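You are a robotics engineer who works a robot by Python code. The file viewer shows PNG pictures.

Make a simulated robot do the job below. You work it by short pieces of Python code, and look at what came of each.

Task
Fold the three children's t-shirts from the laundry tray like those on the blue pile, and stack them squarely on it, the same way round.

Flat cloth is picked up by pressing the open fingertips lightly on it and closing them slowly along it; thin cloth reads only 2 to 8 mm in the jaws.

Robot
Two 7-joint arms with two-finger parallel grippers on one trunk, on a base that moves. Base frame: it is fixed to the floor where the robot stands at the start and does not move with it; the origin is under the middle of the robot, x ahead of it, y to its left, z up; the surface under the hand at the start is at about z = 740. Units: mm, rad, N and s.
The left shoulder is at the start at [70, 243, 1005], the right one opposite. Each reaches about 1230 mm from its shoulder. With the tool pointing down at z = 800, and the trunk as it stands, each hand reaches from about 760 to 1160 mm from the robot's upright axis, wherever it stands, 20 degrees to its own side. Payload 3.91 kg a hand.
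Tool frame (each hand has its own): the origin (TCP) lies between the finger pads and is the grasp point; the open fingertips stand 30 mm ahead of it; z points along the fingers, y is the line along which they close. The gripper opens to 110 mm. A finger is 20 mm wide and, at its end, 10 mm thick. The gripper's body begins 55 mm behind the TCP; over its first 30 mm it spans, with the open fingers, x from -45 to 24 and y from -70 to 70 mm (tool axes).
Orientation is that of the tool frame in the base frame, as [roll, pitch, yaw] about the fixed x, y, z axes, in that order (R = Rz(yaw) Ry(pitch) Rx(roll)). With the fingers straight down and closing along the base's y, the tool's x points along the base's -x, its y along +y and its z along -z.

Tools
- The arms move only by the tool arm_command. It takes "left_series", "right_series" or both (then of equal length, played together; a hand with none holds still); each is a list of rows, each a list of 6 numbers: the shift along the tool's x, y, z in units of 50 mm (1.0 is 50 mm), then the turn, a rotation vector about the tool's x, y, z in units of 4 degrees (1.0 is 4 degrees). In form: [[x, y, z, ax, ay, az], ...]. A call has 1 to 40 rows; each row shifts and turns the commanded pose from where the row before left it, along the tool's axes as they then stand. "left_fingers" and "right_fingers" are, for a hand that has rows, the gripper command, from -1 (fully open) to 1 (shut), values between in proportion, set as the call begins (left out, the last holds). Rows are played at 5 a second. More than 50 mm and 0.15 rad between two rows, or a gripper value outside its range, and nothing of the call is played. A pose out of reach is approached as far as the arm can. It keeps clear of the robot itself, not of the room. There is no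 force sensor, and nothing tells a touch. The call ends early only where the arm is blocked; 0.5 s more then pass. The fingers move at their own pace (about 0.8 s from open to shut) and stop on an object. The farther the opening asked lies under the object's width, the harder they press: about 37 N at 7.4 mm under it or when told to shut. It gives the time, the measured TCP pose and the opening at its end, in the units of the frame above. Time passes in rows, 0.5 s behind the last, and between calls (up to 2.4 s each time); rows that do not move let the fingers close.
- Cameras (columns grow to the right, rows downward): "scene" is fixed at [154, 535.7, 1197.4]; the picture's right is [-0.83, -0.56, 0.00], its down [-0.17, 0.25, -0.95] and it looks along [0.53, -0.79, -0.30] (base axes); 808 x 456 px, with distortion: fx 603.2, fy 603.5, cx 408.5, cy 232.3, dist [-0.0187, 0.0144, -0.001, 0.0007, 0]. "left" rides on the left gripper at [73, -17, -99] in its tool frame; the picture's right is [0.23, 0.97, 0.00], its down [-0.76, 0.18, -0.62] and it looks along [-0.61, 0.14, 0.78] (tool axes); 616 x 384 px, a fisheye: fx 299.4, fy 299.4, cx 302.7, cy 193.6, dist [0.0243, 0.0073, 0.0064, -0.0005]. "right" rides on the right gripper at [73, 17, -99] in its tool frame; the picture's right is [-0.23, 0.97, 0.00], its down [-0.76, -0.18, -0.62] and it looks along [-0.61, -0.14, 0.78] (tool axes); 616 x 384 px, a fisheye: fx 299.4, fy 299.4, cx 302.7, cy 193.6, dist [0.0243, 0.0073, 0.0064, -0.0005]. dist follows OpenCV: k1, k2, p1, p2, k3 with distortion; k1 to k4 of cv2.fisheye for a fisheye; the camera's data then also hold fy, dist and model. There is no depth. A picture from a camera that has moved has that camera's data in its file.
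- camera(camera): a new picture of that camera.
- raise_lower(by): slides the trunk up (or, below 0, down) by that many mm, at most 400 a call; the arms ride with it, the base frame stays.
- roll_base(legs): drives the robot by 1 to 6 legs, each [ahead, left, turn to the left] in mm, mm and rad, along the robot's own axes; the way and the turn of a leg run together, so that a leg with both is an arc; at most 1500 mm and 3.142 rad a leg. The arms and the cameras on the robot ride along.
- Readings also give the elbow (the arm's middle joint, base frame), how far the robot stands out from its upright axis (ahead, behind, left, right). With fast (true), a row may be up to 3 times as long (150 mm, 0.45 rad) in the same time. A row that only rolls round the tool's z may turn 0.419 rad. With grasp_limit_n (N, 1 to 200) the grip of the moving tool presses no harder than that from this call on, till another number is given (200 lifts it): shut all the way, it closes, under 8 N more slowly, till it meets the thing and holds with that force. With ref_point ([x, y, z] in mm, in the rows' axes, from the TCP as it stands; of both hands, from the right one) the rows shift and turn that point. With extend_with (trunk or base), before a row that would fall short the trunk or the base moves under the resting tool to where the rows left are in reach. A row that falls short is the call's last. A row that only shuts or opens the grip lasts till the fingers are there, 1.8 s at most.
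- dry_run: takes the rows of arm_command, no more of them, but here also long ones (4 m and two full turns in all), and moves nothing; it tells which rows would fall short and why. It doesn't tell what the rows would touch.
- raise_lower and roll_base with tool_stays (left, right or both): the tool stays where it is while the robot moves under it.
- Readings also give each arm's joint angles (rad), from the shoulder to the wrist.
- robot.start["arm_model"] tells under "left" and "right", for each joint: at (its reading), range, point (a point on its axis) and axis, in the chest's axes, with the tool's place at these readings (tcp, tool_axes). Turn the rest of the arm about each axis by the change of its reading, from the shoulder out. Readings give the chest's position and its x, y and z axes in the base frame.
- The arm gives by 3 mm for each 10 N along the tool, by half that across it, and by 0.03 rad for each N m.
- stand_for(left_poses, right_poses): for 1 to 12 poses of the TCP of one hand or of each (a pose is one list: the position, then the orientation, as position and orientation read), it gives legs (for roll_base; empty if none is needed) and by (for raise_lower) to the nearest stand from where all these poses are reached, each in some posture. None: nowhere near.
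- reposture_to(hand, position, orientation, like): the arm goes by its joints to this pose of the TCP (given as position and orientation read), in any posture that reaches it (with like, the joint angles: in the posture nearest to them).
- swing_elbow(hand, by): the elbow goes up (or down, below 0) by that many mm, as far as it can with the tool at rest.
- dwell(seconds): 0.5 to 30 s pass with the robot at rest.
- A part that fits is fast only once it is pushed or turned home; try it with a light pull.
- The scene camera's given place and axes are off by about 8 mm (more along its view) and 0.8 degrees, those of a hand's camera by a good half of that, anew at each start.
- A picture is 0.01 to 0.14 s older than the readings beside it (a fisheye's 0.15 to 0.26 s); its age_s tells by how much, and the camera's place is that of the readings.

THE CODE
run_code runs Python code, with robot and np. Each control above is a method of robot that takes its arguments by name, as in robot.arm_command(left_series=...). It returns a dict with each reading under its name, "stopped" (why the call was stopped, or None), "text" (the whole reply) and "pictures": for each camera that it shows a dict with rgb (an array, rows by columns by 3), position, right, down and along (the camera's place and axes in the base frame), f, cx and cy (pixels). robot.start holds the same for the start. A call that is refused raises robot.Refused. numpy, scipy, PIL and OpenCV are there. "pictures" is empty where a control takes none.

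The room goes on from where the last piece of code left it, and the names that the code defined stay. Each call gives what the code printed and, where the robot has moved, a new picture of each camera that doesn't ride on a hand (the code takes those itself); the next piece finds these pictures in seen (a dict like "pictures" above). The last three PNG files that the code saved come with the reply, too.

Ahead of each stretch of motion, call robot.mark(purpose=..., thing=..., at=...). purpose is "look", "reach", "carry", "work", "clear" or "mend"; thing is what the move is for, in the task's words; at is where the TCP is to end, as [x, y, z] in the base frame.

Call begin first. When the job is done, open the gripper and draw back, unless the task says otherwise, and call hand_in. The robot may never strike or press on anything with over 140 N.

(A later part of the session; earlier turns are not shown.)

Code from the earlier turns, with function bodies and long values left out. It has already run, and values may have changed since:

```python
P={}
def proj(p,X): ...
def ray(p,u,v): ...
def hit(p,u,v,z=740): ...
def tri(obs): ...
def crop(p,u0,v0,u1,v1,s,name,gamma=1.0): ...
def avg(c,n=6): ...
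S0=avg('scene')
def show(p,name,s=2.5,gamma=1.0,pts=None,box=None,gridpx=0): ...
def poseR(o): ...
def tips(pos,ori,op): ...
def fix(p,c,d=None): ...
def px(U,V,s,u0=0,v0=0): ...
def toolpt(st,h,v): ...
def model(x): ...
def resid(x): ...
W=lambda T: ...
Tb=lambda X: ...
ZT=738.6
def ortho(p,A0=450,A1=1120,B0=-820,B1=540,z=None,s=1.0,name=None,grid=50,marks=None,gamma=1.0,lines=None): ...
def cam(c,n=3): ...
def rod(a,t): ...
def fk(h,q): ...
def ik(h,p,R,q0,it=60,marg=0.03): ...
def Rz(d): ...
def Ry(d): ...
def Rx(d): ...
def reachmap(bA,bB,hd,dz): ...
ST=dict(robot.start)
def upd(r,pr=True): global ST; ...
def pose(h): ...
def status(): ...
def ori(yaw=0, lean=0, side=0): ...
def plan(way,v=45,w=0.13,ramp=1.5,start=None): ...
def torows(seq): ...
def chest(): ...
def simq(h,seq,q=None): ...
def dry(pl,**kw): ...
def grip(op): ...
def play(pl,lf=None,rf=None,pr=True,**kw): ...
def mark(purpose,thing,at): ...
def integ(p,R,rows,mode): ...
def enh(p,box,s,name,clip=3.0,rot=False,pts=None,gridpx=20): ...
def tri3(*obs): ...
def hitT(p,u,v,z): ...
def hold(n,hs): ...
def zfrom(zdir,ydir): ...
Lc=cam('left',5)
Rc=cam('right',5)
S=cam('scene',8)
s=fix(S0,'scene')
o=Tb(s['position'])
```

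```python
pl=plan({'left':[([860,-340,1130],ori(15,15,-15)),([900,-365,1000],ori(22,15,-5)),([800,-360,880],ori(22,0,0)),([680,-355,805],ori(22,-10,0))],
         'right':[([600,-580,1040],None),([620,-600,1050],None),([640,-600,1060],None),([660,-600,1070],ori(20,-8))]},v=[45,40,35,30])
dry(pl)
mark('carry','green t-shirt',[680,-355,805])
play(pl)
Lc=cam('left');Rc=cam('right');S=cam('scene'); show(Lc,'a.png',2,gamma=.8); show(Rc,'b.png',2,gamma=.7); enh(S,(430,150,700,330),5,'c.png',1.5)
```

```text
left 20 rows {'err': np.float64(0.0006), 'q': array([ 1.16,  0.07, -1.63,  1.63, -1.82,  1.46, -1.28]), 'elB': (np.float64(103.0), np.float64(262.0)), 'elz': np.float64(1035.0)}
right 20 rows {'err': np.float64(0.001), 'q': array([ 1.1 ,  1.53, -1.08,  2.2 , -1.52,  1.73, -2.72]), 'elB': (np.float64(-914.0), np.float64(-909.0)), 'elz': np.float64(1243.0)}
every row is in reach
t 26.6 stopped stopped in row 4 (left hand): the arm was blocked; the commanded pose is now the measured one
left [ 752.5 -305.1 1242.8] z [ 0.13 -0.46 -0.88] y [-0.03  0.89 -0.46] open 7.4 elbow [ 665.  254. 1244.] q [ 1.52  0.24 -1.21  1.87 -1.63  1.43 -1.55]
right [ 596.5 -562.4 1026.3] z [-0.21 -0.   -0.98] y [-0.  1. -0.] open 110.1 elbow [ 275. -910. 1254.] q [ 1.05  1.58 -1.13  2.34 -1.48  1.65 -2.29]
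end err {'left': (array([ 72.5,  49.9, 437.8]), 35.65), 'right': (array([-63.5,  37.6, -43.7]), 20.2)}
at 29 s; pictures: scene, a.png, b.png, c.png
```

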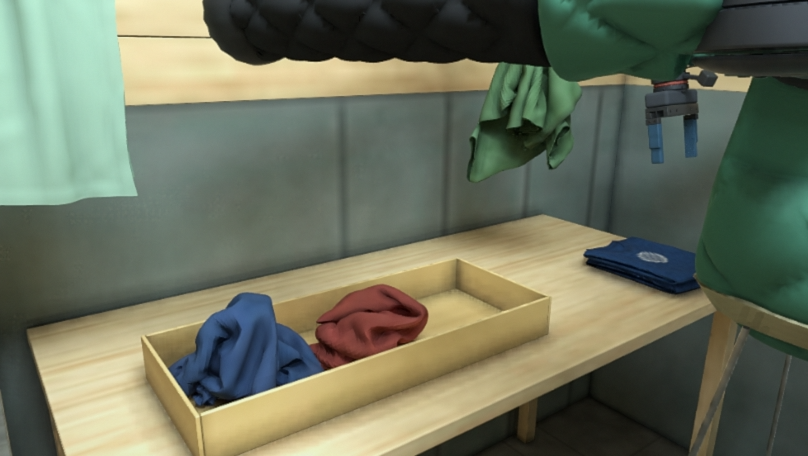

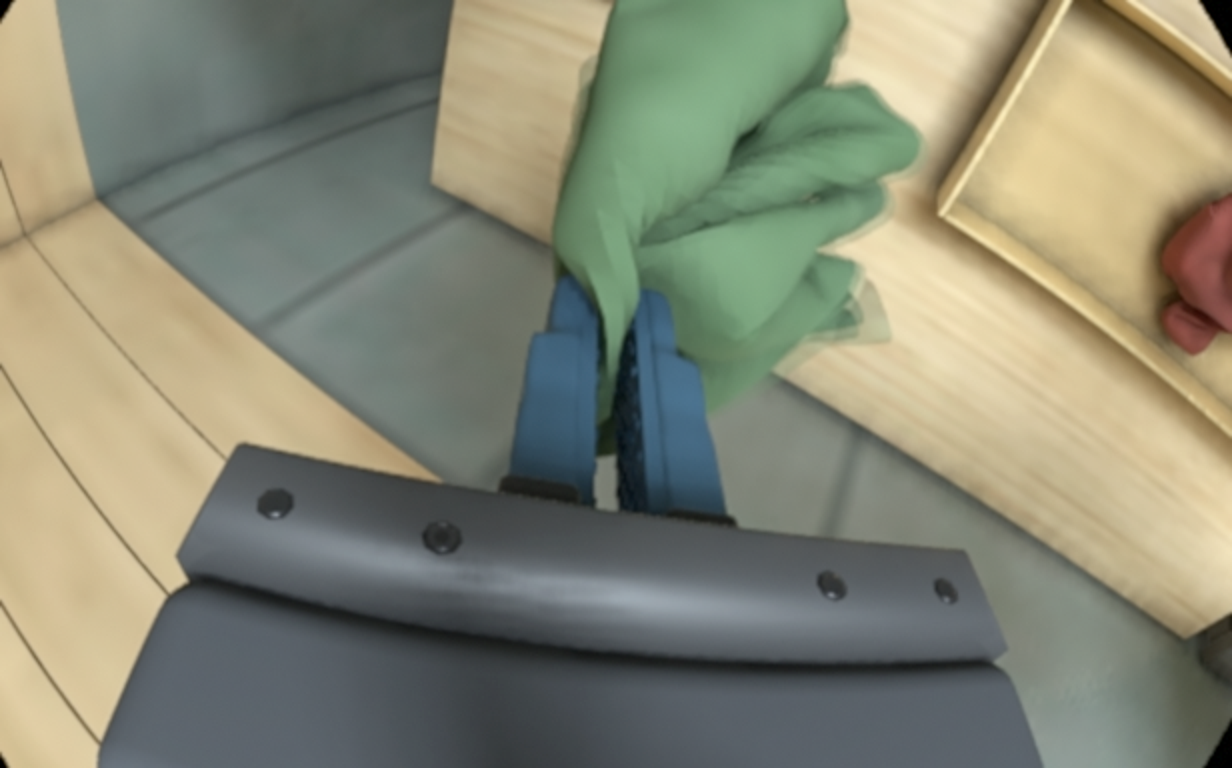

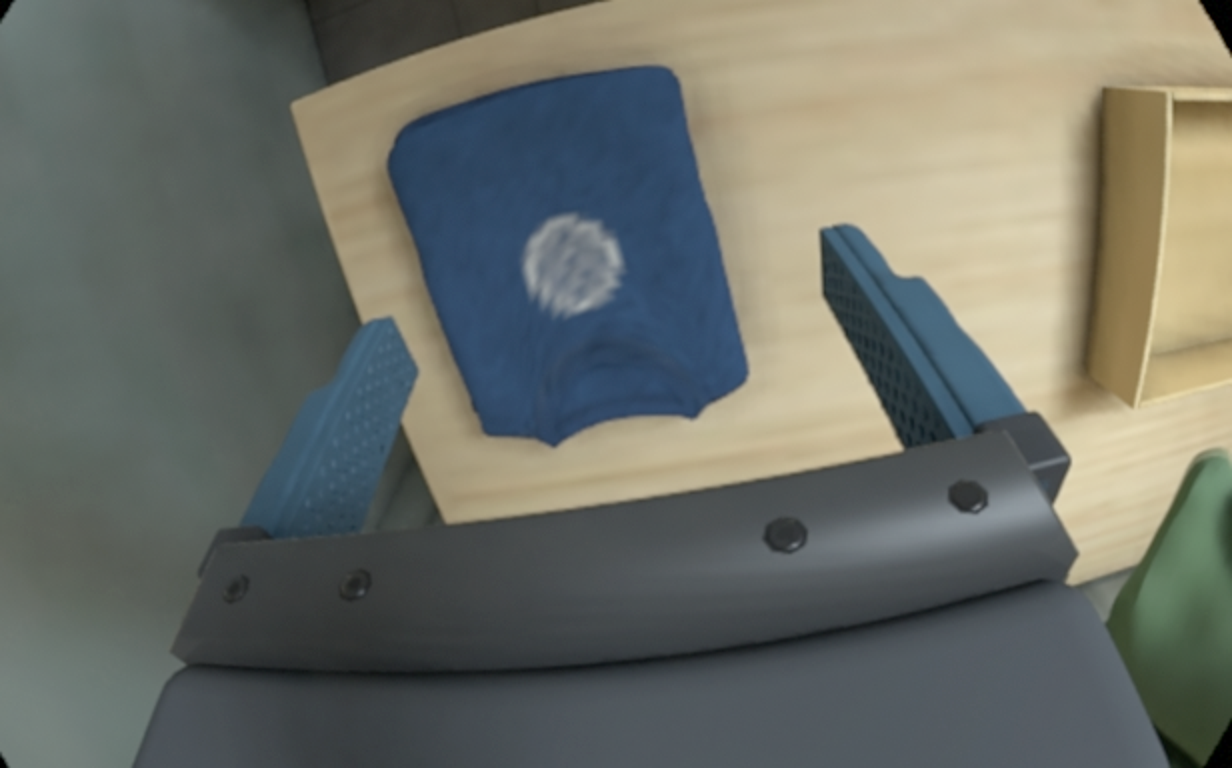

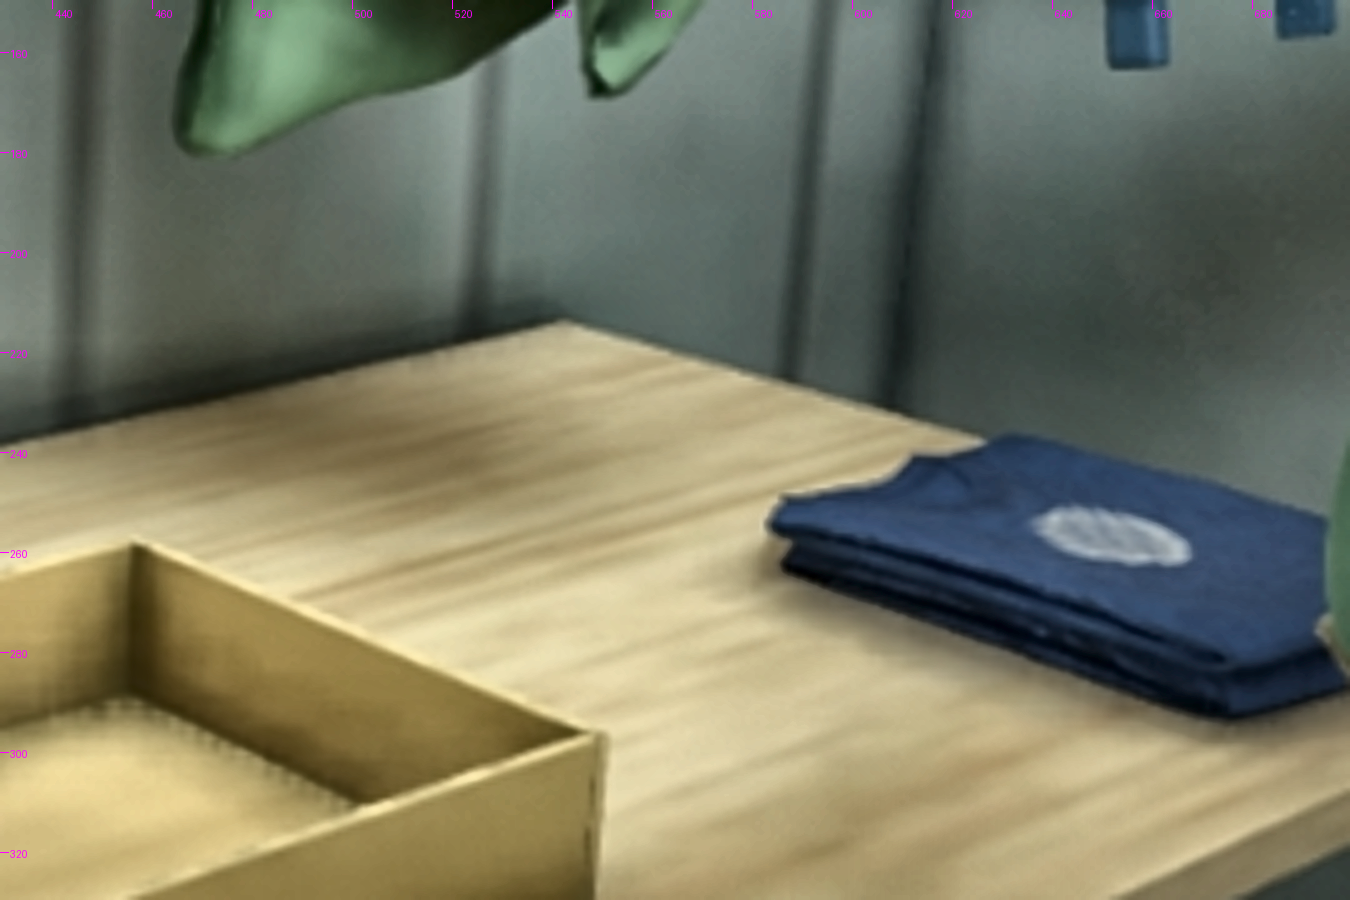

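```python
def campose(h,pos,R):
    q=dict(P[h]); st=robot.start; R0_=poseR(st[h+'_orientation']); p0=np.array(st[h+'_position'])
    for k in('right','down','along'): q[k]=R@R0_.T@P[h][k]
    q['position']=np.array(pos)+R@R0_.T@(P[h]['position']-p0); return fix(q,h)
q=campose('left',[688.7,-118.8,1073.2],poseR([3.14,-0.001,2.921]))
print('towel corner',tri3((q,510,280),(S,137,196)))
pl=plan({'right':[([620,-580,1000],ori(15,88))]},w=.14)
dry(pl)
```

```text
towel corner (array([ 781.3,  379.7, 1013.3]), array([0.5, 0.5]))
right 15 rows {'err': np.float64(0.0458), 'q': array([ 2.27,  2.38, -2.57,  2.44, -2.86,  0.17, -2.51]), 'elB': (np.float64(-918.0), np.float64(-789.0)), 'elz': np.float64(987.0)}
right hand would fall short: row 7, 8, 9, 10, 11, 12, 13, 14 (row 7: joint 4 at its end (1 is at the shoulder); short by 1.0 mm and 0.07 rad; another posture of the arm reaches the last pose; with extend_with the robot looks for a place from which the rows are in reach)
at 30 s; pictures: scene
```

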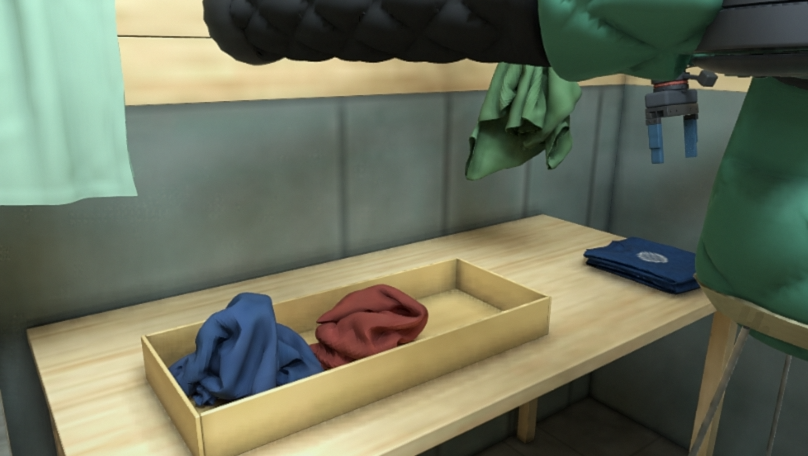

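```python
pl=plan({'right':[([670,-600,1030],ori(42,85))]},w=.14)
r=dry(pl)
if 'every row' in r['text']:
    mark('look','what is overhead above the table',[670,-600,1030])
    play(pl)
    Rc=cam('right',5); I=enh(Rc,(0,0,616,384),2.5,None,1.5,gridpx=50); I.save('a.png'); I.rotate(180).save('b.png')
```

```text
right 15 rows {'err': np.float64(0.0007), 'q': array([ 0.51,  1.87, -1.2 ,  2.22, -2.04, -0.61, -2.94]), 'elB': (np.float64(-918.0), np.float64(-897.0)), 'elz': np.float64(1253.0)}
every row is in reach
t 34.8 stopped None
left [ 752.2 -304.9 1243. ] z [ 0.13 -0.46 -0.88] y [-0.03  0.89 -0.46] open 7.4 elbow [ 667.  255. 1244.] q [ 1.52  0.24 -1.21  1.87 -1.63  1.44 -1.56]
right [ 669.8 -600.7 1028.1] z [ 0.74  0.67 -0.09] y [-0.67  0.74  0.  ] open 110.1 elbow [ 194. -899. 1384.] q [ 0.43  1.89 -1.14  2.24 -2.01 -0.65 -2.97]
end err {'right': (array([-0.2, -0.7, -1.9]), 0.2)}
at 35 s; pictures: scene, a.png, b.png
```

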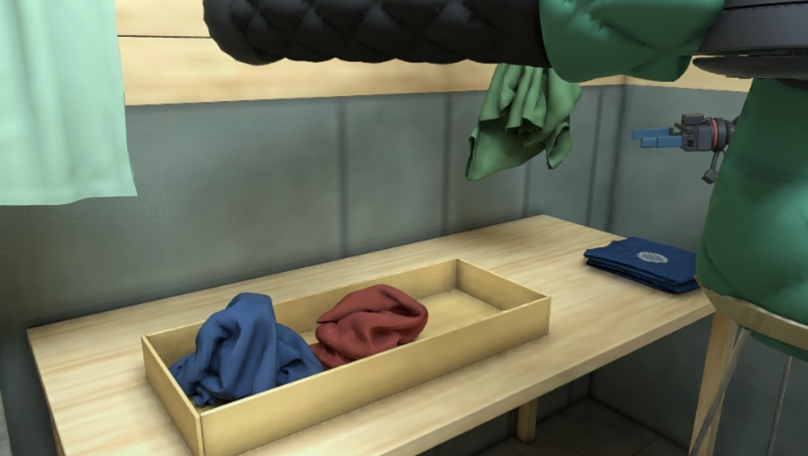

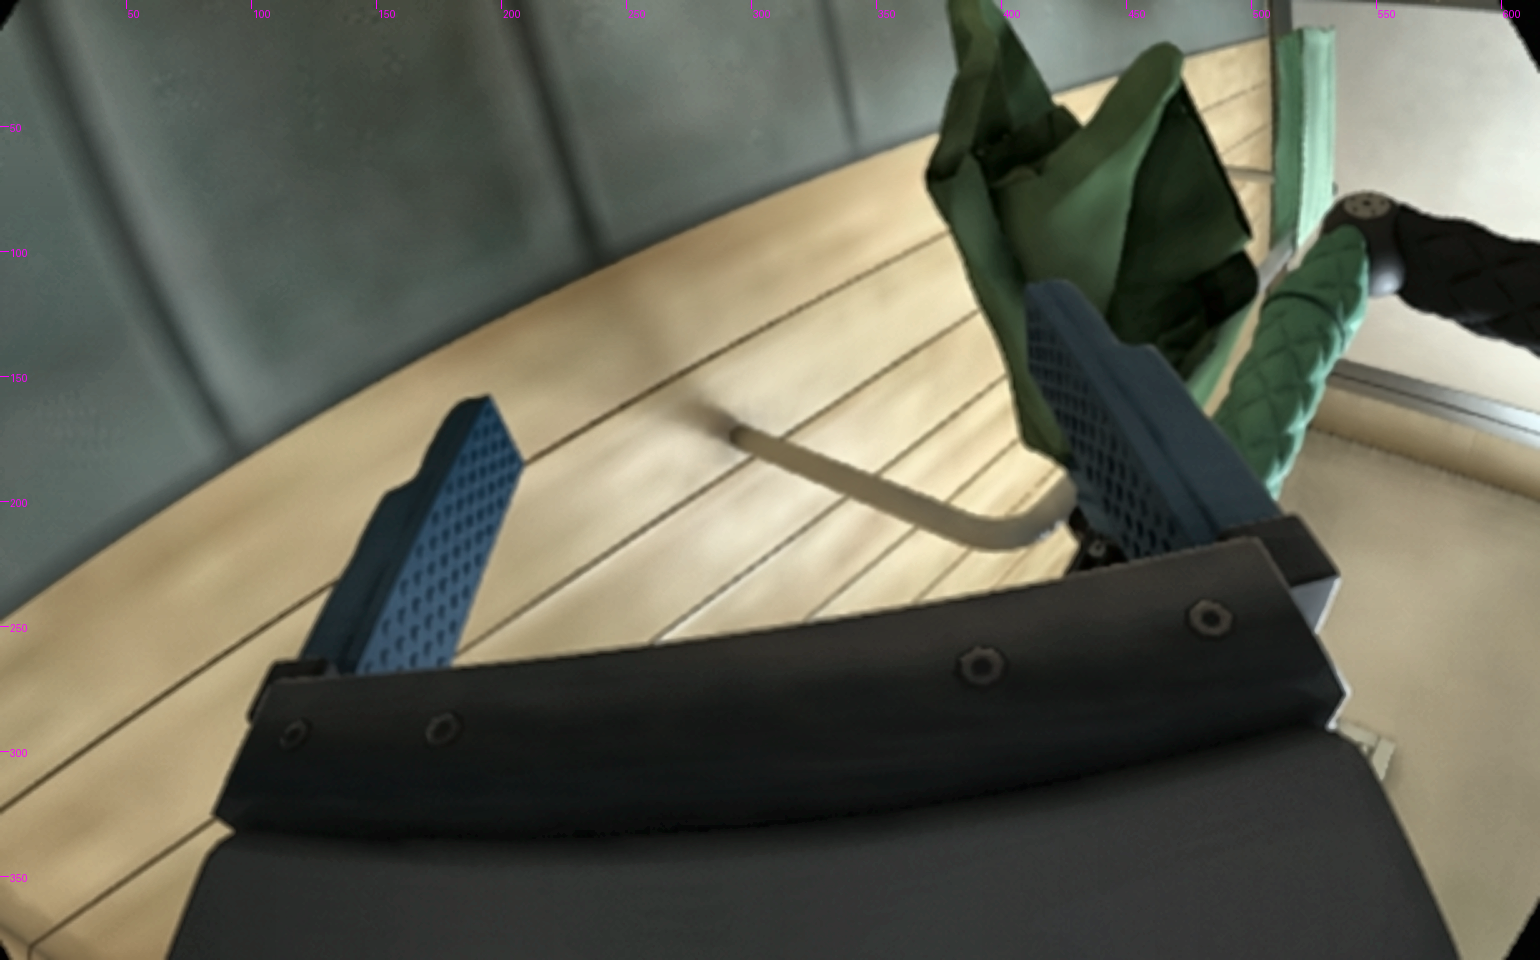

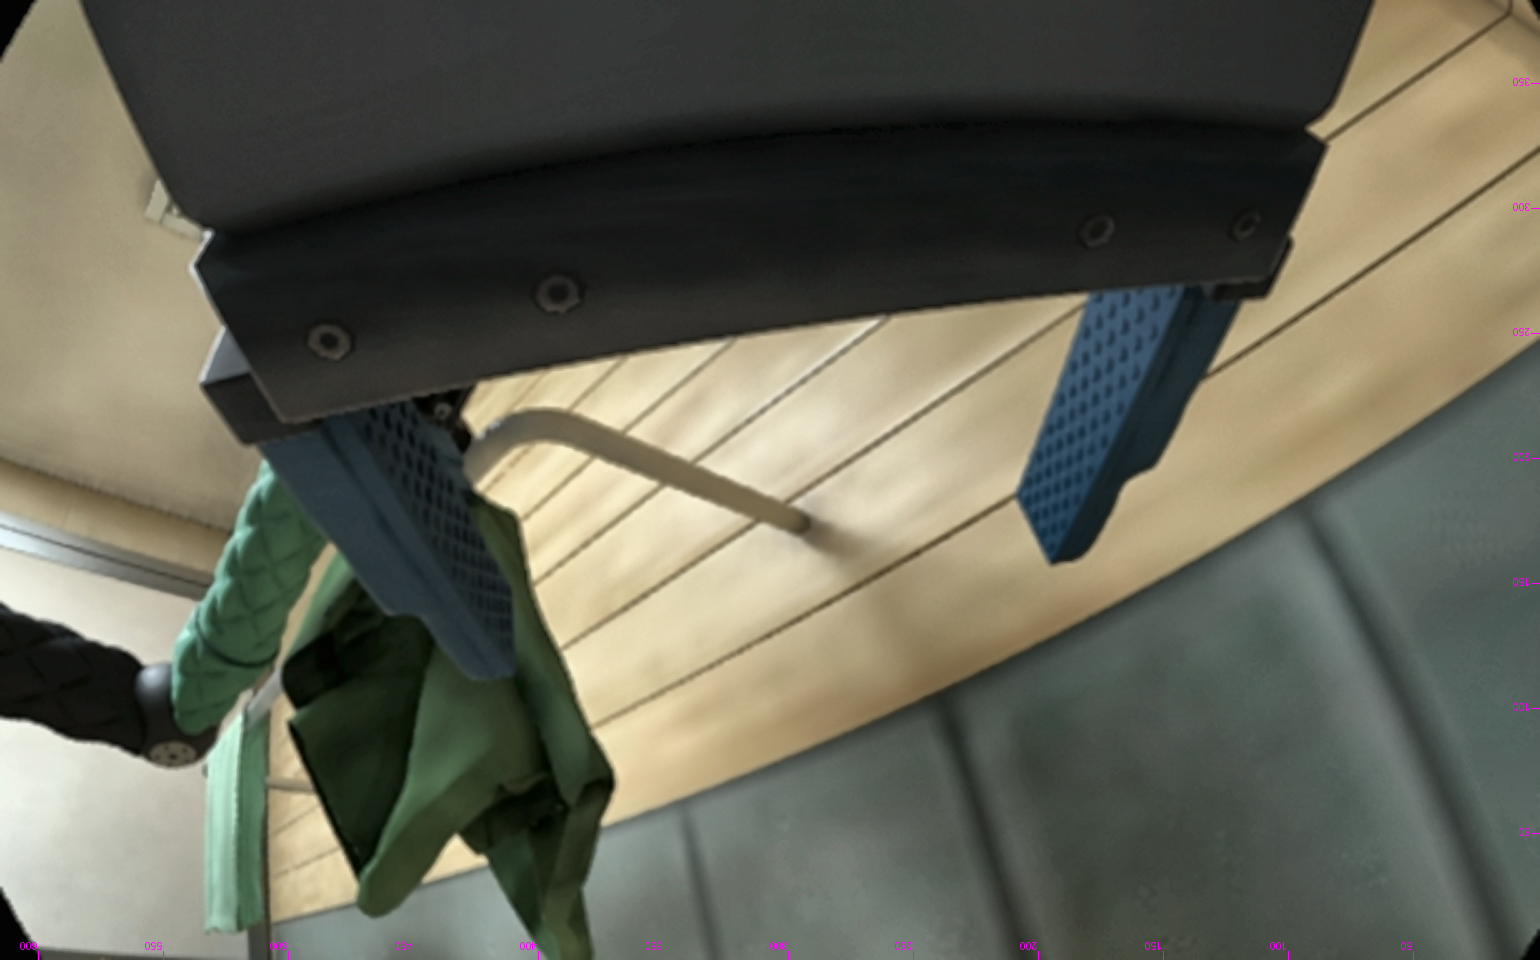

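```python
s=fix(S0,'scene')
print(tri3((Rc,295,174),(s,425,1)))
for uv in [(295,174),(340,192),(385,212),(400,214),(415,208),(428,200),(510,105),(495,70)]:
    print(uv,hitT(Rc,*uv,1298).round())
print(tri3((Rc,520,13),(S,137,196)))
```

```text
(array([1100.9, -337. , 1299.2]), array([1., 1.]))
(295, 174) [1097. -339. 1298.]
(340, 192) [ 954. -339. 1298.]
(385, 212) [ 841. -342. 1298.]
(400, 214) [ 816. -332. 1298.]
(415, 208) [ 802. -305. 1298.]
(428, 200) [ 794. -273. 1298.]
(510, 105) [ 796.  286. 1298.]
(495, 70) [ 972.  718. 1298.]
(array([ 786.4,  378. , 1018.4]), array([6.7, 6.7]))
at 35 s; pictures: none, as the robot has not moved
```

```python
def segd(X,a,b):
    a=np.array(a,float);b=np.array(b,float); t=np.clip((X-a)@(b-a)/((b-a)@(b-a)),0,1); return np.linalg.norm(X-a-t[:,None]*(b-a),axis=1)
def boxd(X,lo,hi): return np.linalg.norm(np.maximum(0,np.maximum(np.array(lo)-X,X-np.array(hi))),axis=1)
def handsph(h,op):
    s=[];sy=-1 if h=='left' else 1
    for y in np.linspace(-58,58,6):
        for x in(-33,-10,12):
            for z in(-67,-88,-108): s.append((x,y,z,13))
    s+=[(0,0,-135,45),(0,0,-190,60),(82,17*sy,-110,26),(55,10*sy,-130,14)]
    nb=len(s)
    for g in(1,-1):
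        for z in(-45,-25,-5): s.append((0,g*(op/2+8),z,11))
        for x in(-5,5):
            for z in(12,25): s.append((x,g*(op/2+5),z,5))
    return np.array(s,float),nb
def spheres(h,p,R,pts,op):
    s,nb=handsph(h,op); X=p+s[:,:3]@R.T; r=s[:,3]
    arm=[pts[1]+(pts[3]-pts[1])*t for t in np.linspace(.2,1,8)]+[pts[4]+(pts[5]-pts[4])*t for t in np.linspace(-.4,.85,9)]
    return np.vstack([X,arm]),np.r_[r,[68]*7,78,[60]*9],nb,len(s)
TRAY=[([571,-198,738],[806,-192,809]),([571,381,738],[806,387,809]),([571,-198,738],[577,387,809]),([800,-198,738],[806,387,809])]
PILEH=35
def clear(pl,lop=None,rop=None,q0=None):
    c,C=chest(); N=len(next(iter(pl.values()))); ops={'left':ST['left_opening'] if lop is None else lop,'right':ST['right_opening'] if rop is None else rop}
    q={h:np.array(ST[h+'_joint angles']) for h in ops}; best={}; err={h:0 for h in ops}
    if q0: q.update(q0)
    def put(k,d,i):
        if k not in best or d<best[k][0]: best[k]=(d,i)
    for i in range(1,N):
        Sx={}
        for h in ops:
            p,R=pl[h][i] if h in pl else pose(h)
            q[h],e,pts=ik(h,C.T@(p-c),C.T@R,q[h],marg=0.0); err[h]=max(err[h],e)
            X,r,nb,nh=spheres(h,p,R,pts@C.T+c,ops[h]); Sx[h]=(X,r)
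            if h not in pl: continue
            put(h[0]+':rail',(np.minimum(segd(X,[795,-340,1298],[795,720,1298]),segd(X,[795,-340,1298],[1100,-340,1298]))-r-12).min(),i)
            put(h[0]+':towel',(boxd(X,[770,372,1005],[825,720,1310])-r).min(),i)
            put(h[0]+':back',(1098-X[:,0]-r).min(),i); put(h[0]+':rwall',(X[:,1]+1115-r).min(),i)
            put(h[0]+':tray',min((boxd(X,*b)-r).min() for b in TRAY),i)
            put(h[0]+':pile',(boxd(X,[521,-708,738],[764,-510,ZT+PILEH])-r).min(),i)
            put(h[0]+':tipZ',(X[nb:nh,2]-r[nb:nh]).min()-ZT,i); put(h[0]+':bodyZ',(np.r_[X[:nb,2]-r[:nb],X[nh:,2]-r[nh:]]).min()-ZT,i)
        (X,r),(Y,t)=Sx['left'],Sx['right']
        put('arms',(np.linalg.norm(X[:,None]-Y[None],axis=2)-r[:,None]-t[None]).min(),i)
    print(N-1,'rows; ikerr',{h:round(float(e),3) for h,e in err.items()},{k:(int(d),i) for k,(d,i) in best.items() if d<(120 if k[2:] in('rail','towel','rwall') else 60)})
    print('  q',{h:q[h].round(2).tolist() for h in pl})
    return q,best
def dry(pl,lop=None,rop=None,**kw):
    clear(pl,lop,rop); a={}
    for h in pl:
        s=pl[h]
        if len(s)>41: idx=np.unique(np.linspace(0,len(s)-1,41).round().astype(int)); s=[s[i] for i in idx]
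        a[h+'_series']=torows(s)
    r=robot.dry_run(**a,**kw); print('  ',r['text']); return 'every row' in r['text']
def cat(*pls):
    out={h:list(pls[0][h]) for h in pls[0]}
    for p in pls[1:]:
        for h in out: out[h]+=p[h][1:]
    return out
def ends(pl): return {h:pl[h][-1] for h in pl}
clear(hold(1,['left']))
pl=plan({'left':[([690,-320,1200],ori(5,10,-30)),([700,-350,1060],ori(12,25,-25)),([850,-365,990],ori(22,35,-15)),([790,-360,880],ori(22,15,-5)),([680,-355,805],ori(22,-10,0))],
         'right':[([665,-610,1035],ori(38,65)),([660,-625,1045],ori(30,35)),([660,-625,1060],ori(22,5)),([660,-615,1065],ori(20,-5)),([660,-610,1070],ori(20,-8))]},v=[35,40,35,35,30])
dry(pl)
```

```text
1 rows; ikerr {'left': 0.0, 'right': 0.0} {'l:rail': (-5, 1), 'l:towel': (83, 1)}
  q {'left': [1.52, 0.24, -1.21, 1.85, -1.63, 1.43, -1.57]}
22 rows; ikerr {'left': 0.001, 'right': 0.49} {'l:rail': (9, 1), 'l:towel': (81, 2), 'l:tipZ': (35, 22)}
  q {'left': [1.11, 0.07, -1.57, 1.63, -1.86, 1.51, -1.29], 'right': [-0.39, 2.57, -0.54, 2.25, -2.86, -0.24, -1.26]}
   right hand would fall short: row 11, 12, 13, 14, 16, 19 (row 11: joint 2, 5 at its end (1 is at the shoulder); short by 4.0 mm and 0.087 rad; another posture of the arm reaches the last pose; with extend_with the robot looks for a place from which the rows are in reach)
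at 35 s; pictures: scene
```

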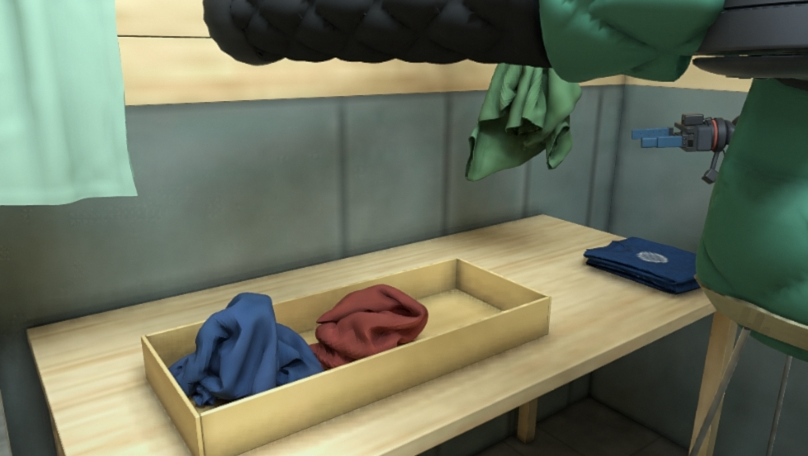

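```python
pl=plan({'left':[([690,-320,1200],ori(5,10,-30)),([700,-350,1050],ori(12,25,-25)),([850,-365,985],ori(22,35,-15)),([790,-360,880],ori(22,15,-5)),([680,-355,805],ori(22,-10,0))],
         'right':[([660,-598,1030],ori(32,70)),([640,-590,1030],ori(14,40)),([620,-590,1040],ori(3,10)),([630,-600,1055],ori(0,-5)),([660,-610,1070],ori(5,-8))]},v=[35,40,35,35,30])
ok=dry(pl)
sub={h:pl[h][:1]+pl[h][3:] for h in pl}; clear(sub);
```

```text
22 rows; ikerr {'left': 0.001, 'right': 0.001} {'l:rail': (10, 1), 'l:towel': (81, 2), 'l:tipZ': (35, 22), 'r:rwall': (116, 13)}
  q {'left': [1.11, 0.07, -1.57, 1.63, -1.87, 1.52, -1.29], 'right': [1.85, 1.55, -1.84, 2.18, -1.48, 1.69, -2.5]}
   every row is in reach
20 rows; ikerr {'left': 0.001, 'right': 0.001} {'l:rail': (41, 1), 'l:towel': (82, 1), 'l:tipZ': (35, 20), 'r:rwall': (116, 11)}
  q {'left': [1.11, 0.07, -1.57, 1.63, -1.86, 1.52, -1.29], 'right': [1.85, 1.55, -1.84, 2.18, -1.48, 1.69, -2.5]}
at 35 s; pictures: scene
```

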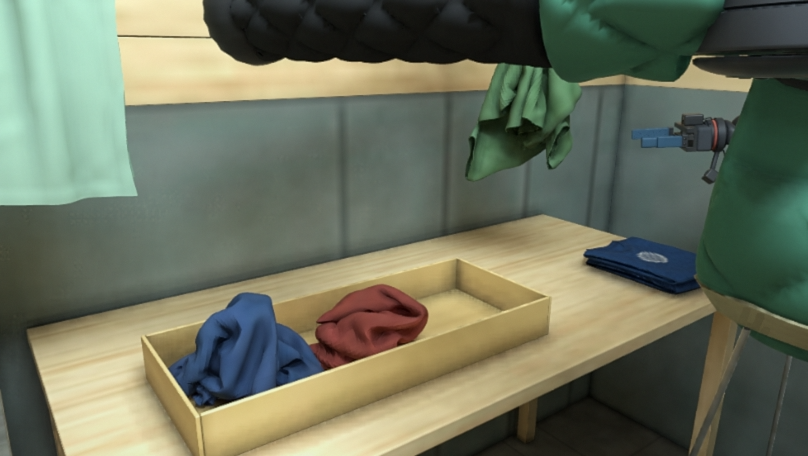

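```python
pl=plan({'left':[([690,-320,1200],ori(5,12,-30)),([710,-345,1070],ori(12,32,-25)),([860,-365,1035],ori(22,45,-18)),([810,-362,900],ori(22,22,-8)),([690,-355,808],ori(22,-5,0))],
         'right':[([660,-598,1030],ori(32,70)),([640,-590,1030],ori(14,40)),([620,-590,1040],ori(3,10)),([630,-600,1055],ori(0,-5)),([660,-610,1070],ori(5,-8))]},v=[35,40,35,35,30])
ok=dry(pl); _,b=clear({h:pl[h][:1]+pl[h][4:] for h in pl})
if ok and b['l:rail'][0]>35:
    mark('carry','green t-shirt',[690,-355,808])
    play(pl)
    Lc=cam('left',1);Rc=cam('right',1);S=cam('scene',1); show(Lc,'a.png',2,gamma=.8); show(Rc,'b.png',2,gamma=.7); enh(S,(430,150,700,330),5,'c.png',1.5)
```

```text
24 rows; ikerr {'left': 0.001, 'right': 0.001} {'l:rail': (10, 1), 'l:towel': (81, 2), 'l:tipZ': (39, 24), 'r:rwall': (116, 13)}
  q {'left': [1.12, 0.06, -1.58, 1.64, -1.94, 1.54, -1.27], 'right': [1.82, 1.55, -1.81, 2.18, -1.48, 1.69, -2.5]}
   every row is in reach
21 rows; ikerr {'left': 0.001, 'right': 0.001} {'l:rail': (47, 1), 'l:towel': (82, 1), 'l:tipZ': (39, 21), 'r:rwall': (116, 10)}
  q {'left': [1.12, 0.06, -1.58, 1.64, -1.94, 1.54, -1.27], 'right': [1.69, 1.55, -1.68, 2.18, -1.48, 1.69, -2.5]}
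t 42.0 stopped None
left [ 691.3 -353.4  808.8] z [-0.08 -0.03 -1.  ] y [-0.37  0.93 -0.  ] open 7.3 elbow [ 632.  152. 1018.] q [ 1.13  0.07 -1.58  1.66 -1.94  1.54 -1.27]
right [ 661.2 -610.5 1070.9] z [-0.14 -0.01 -0.99] y [-0.08  1.   -0.  ] open 110.1 elbow [ 283. -906. 1257.] q [ 1.7   1.56 -1.67  2.2  -1.48  1.71 -2.48]
end err {'left': (array([1.3, 1.6, 0.8]), 0.54), 'right': (array([ 1.2, -0.5,  0.9]), 0.36)}
at 42 s; pictures: scene, a.png, b.png, c.png
```

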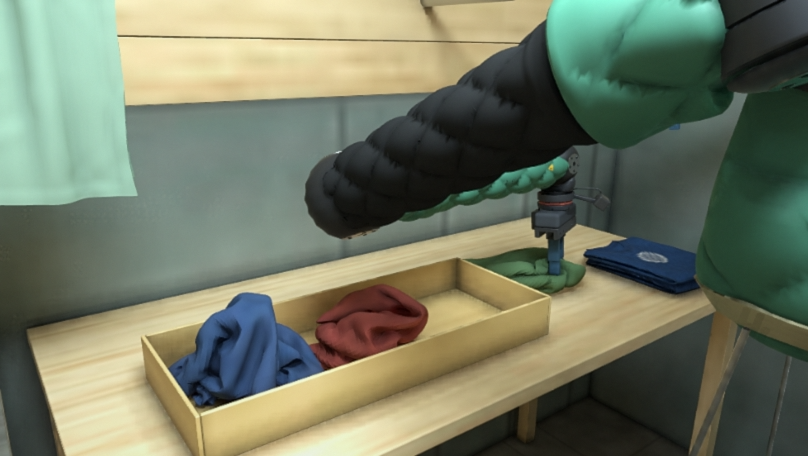

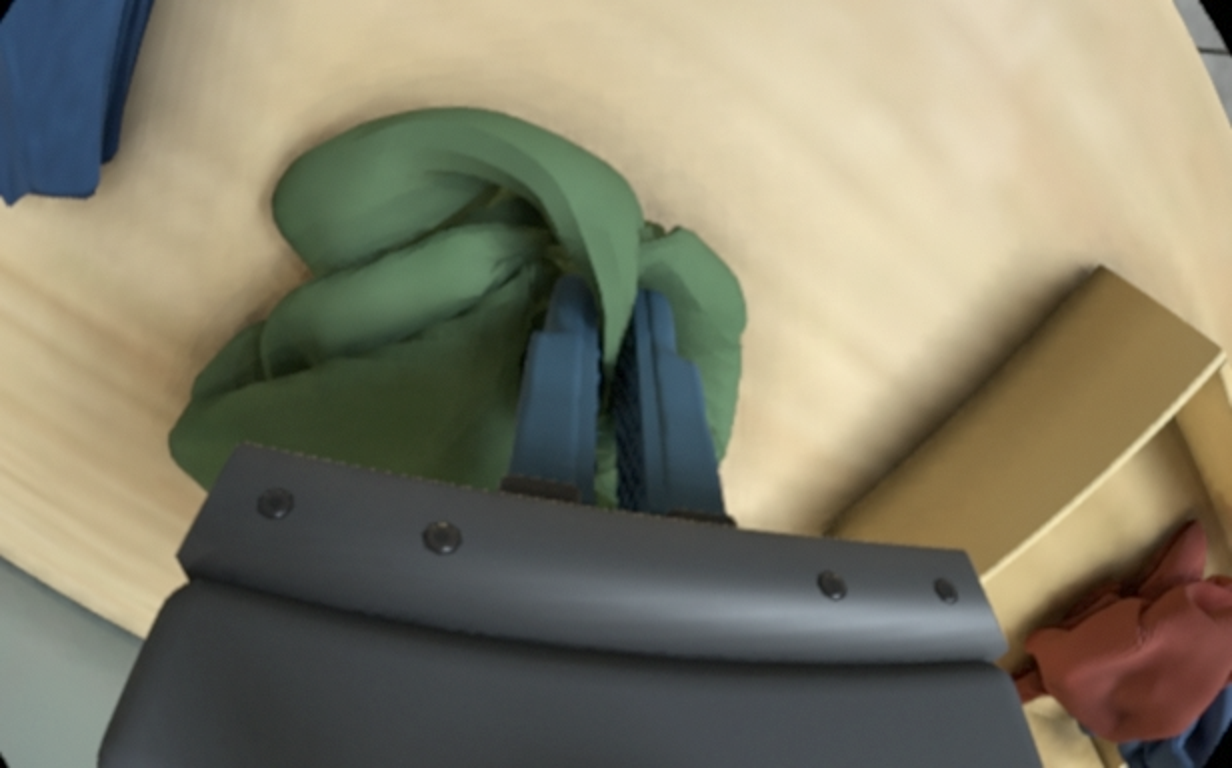

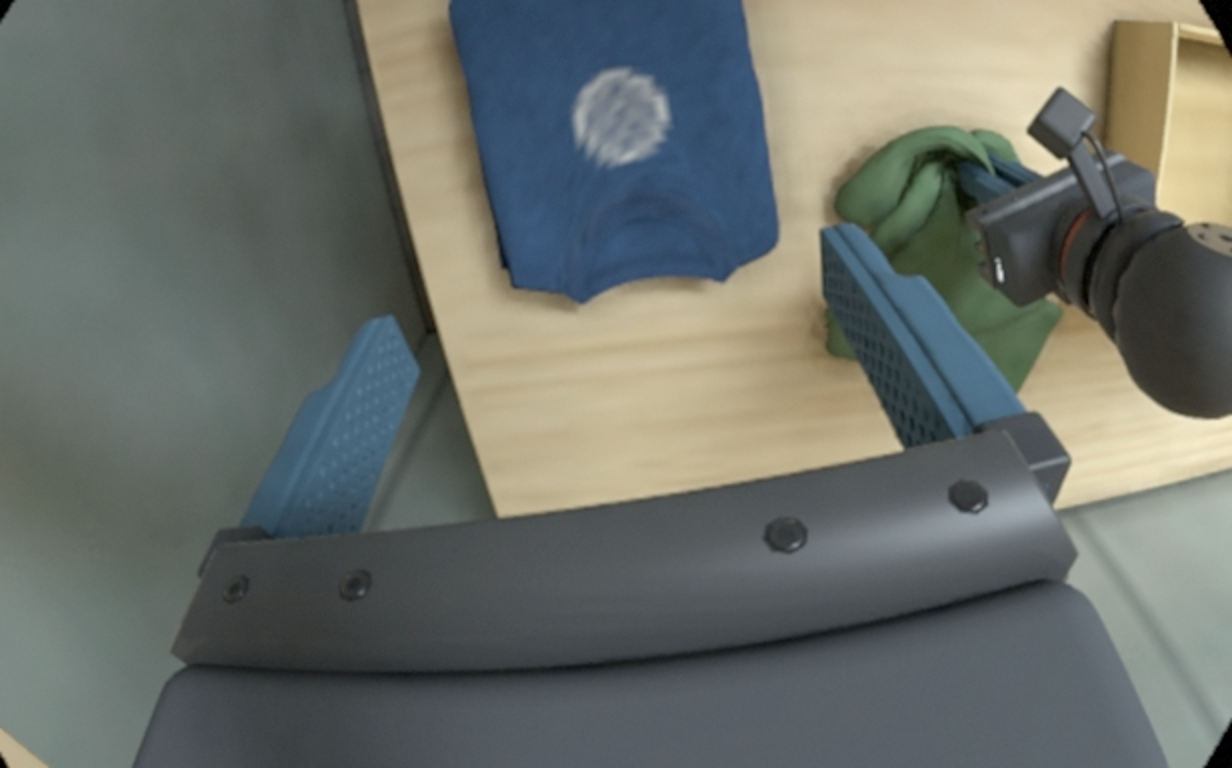

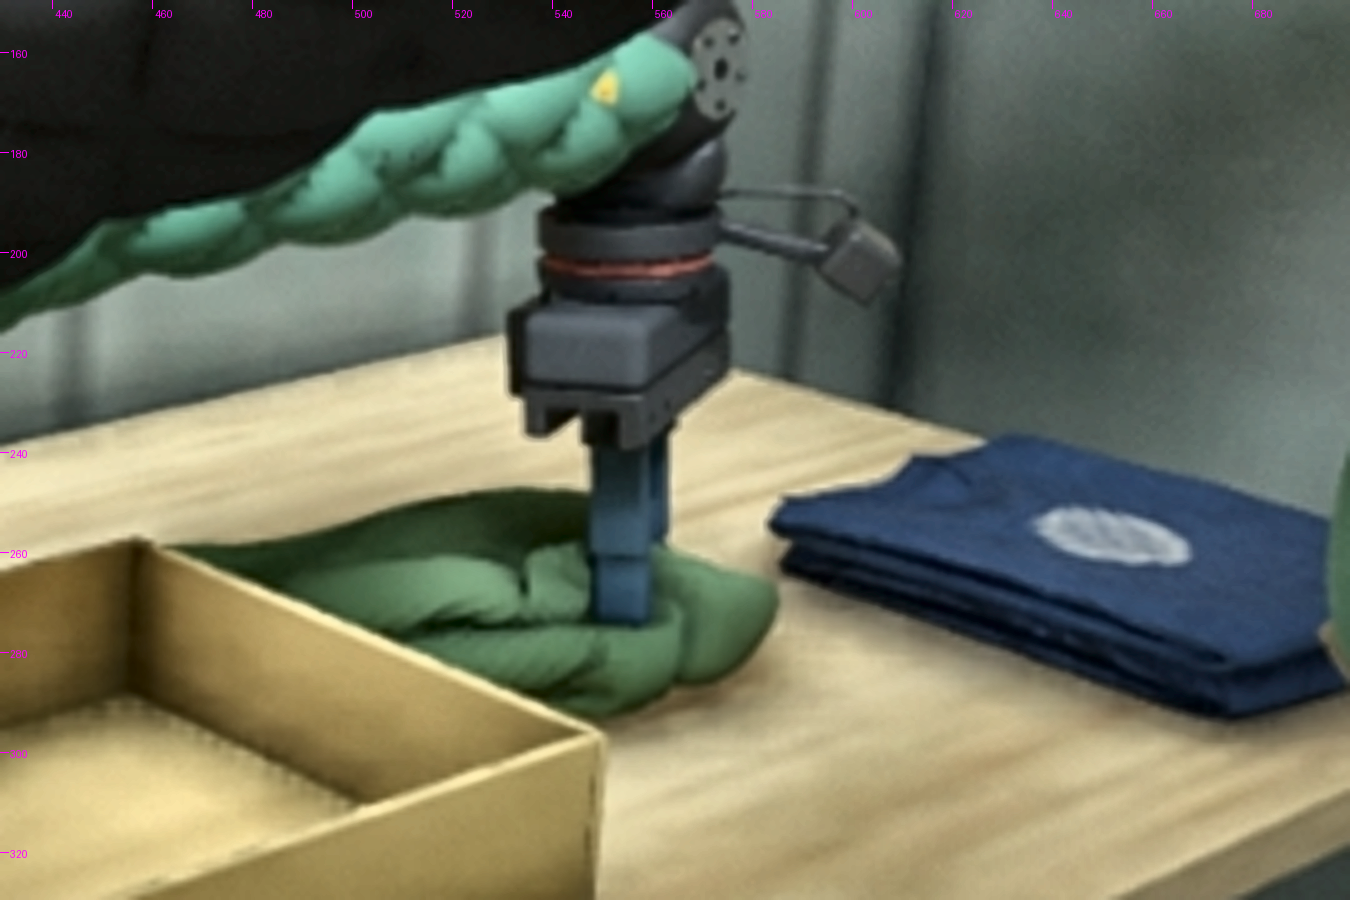

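```python
pl=plan({'left':[([692,-353,818],None),([705,-345,880],ori(15,-5)),([800,-270,960],ori(0,-5))],
         'right':[([663,-608,1068],None),([700,-590,1040],ori(3,-7)),([800,-510,960],ori(0,-5))]},v=[8,35,45])
if dry(pl,50,50):
    mark('clear','green t-shirt',[800,-270,960])
    play(pl,lf=50,rf=50)
    Lc=cam('left',4);Rc=cam('right',4);S=cam('scene',4)
    ortho(Lc,650,1100,-620,-100,z=ZT+12,s=2.2,name='a.png',gamma=.8); ortho(Rc,650,1100,-620,-100,z=ZT+12,s=2.2,name='b.png',gamma=.7); enh(S,(430,200,650,320),6,'c.png',1.5)
```

```text
8 rows; ikerr {'left': 0.0, 'right': 0.001} {'l:rail': (78, 8), 'l:tipZ': (43, 1)}
  q {'left': [1.32, 0.17, -1.46, 1.61, -1.73, 1.66, -1.81], 'right': [1.57, 1.21, -1.76, 1.94, -1.58, 1.45, -2.32]}
   every row is in reach
t 44.8 stopped None
left [ 801.2 -273.   956.9] z [-0.09  0.   -1.  ] y [-0.  1.  0.] open 49.9 elbow [ 660.  208. 1124.] q [ 1.32  0.16 -1.46  1.63 -1.74  1.66 -1.78]
right [ 802.  -508.9  959.3] z [-0.09 -0.   -1.  ] y [-0.01  1.   -0.  ] open 49.8 elbow [ 455. -846. 1243.] q [ 1.56  1.22 -1.74  1.96 -1.59  1.46 -2.31]
end err {'left': (array([ 1.2, -3. , -3.1]), 0.3), 'right': (array([ 2. ,  1.1, -0.7]), 0.37)}
at 45 s; pictures: scene, a.png, b.png, c.png
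```

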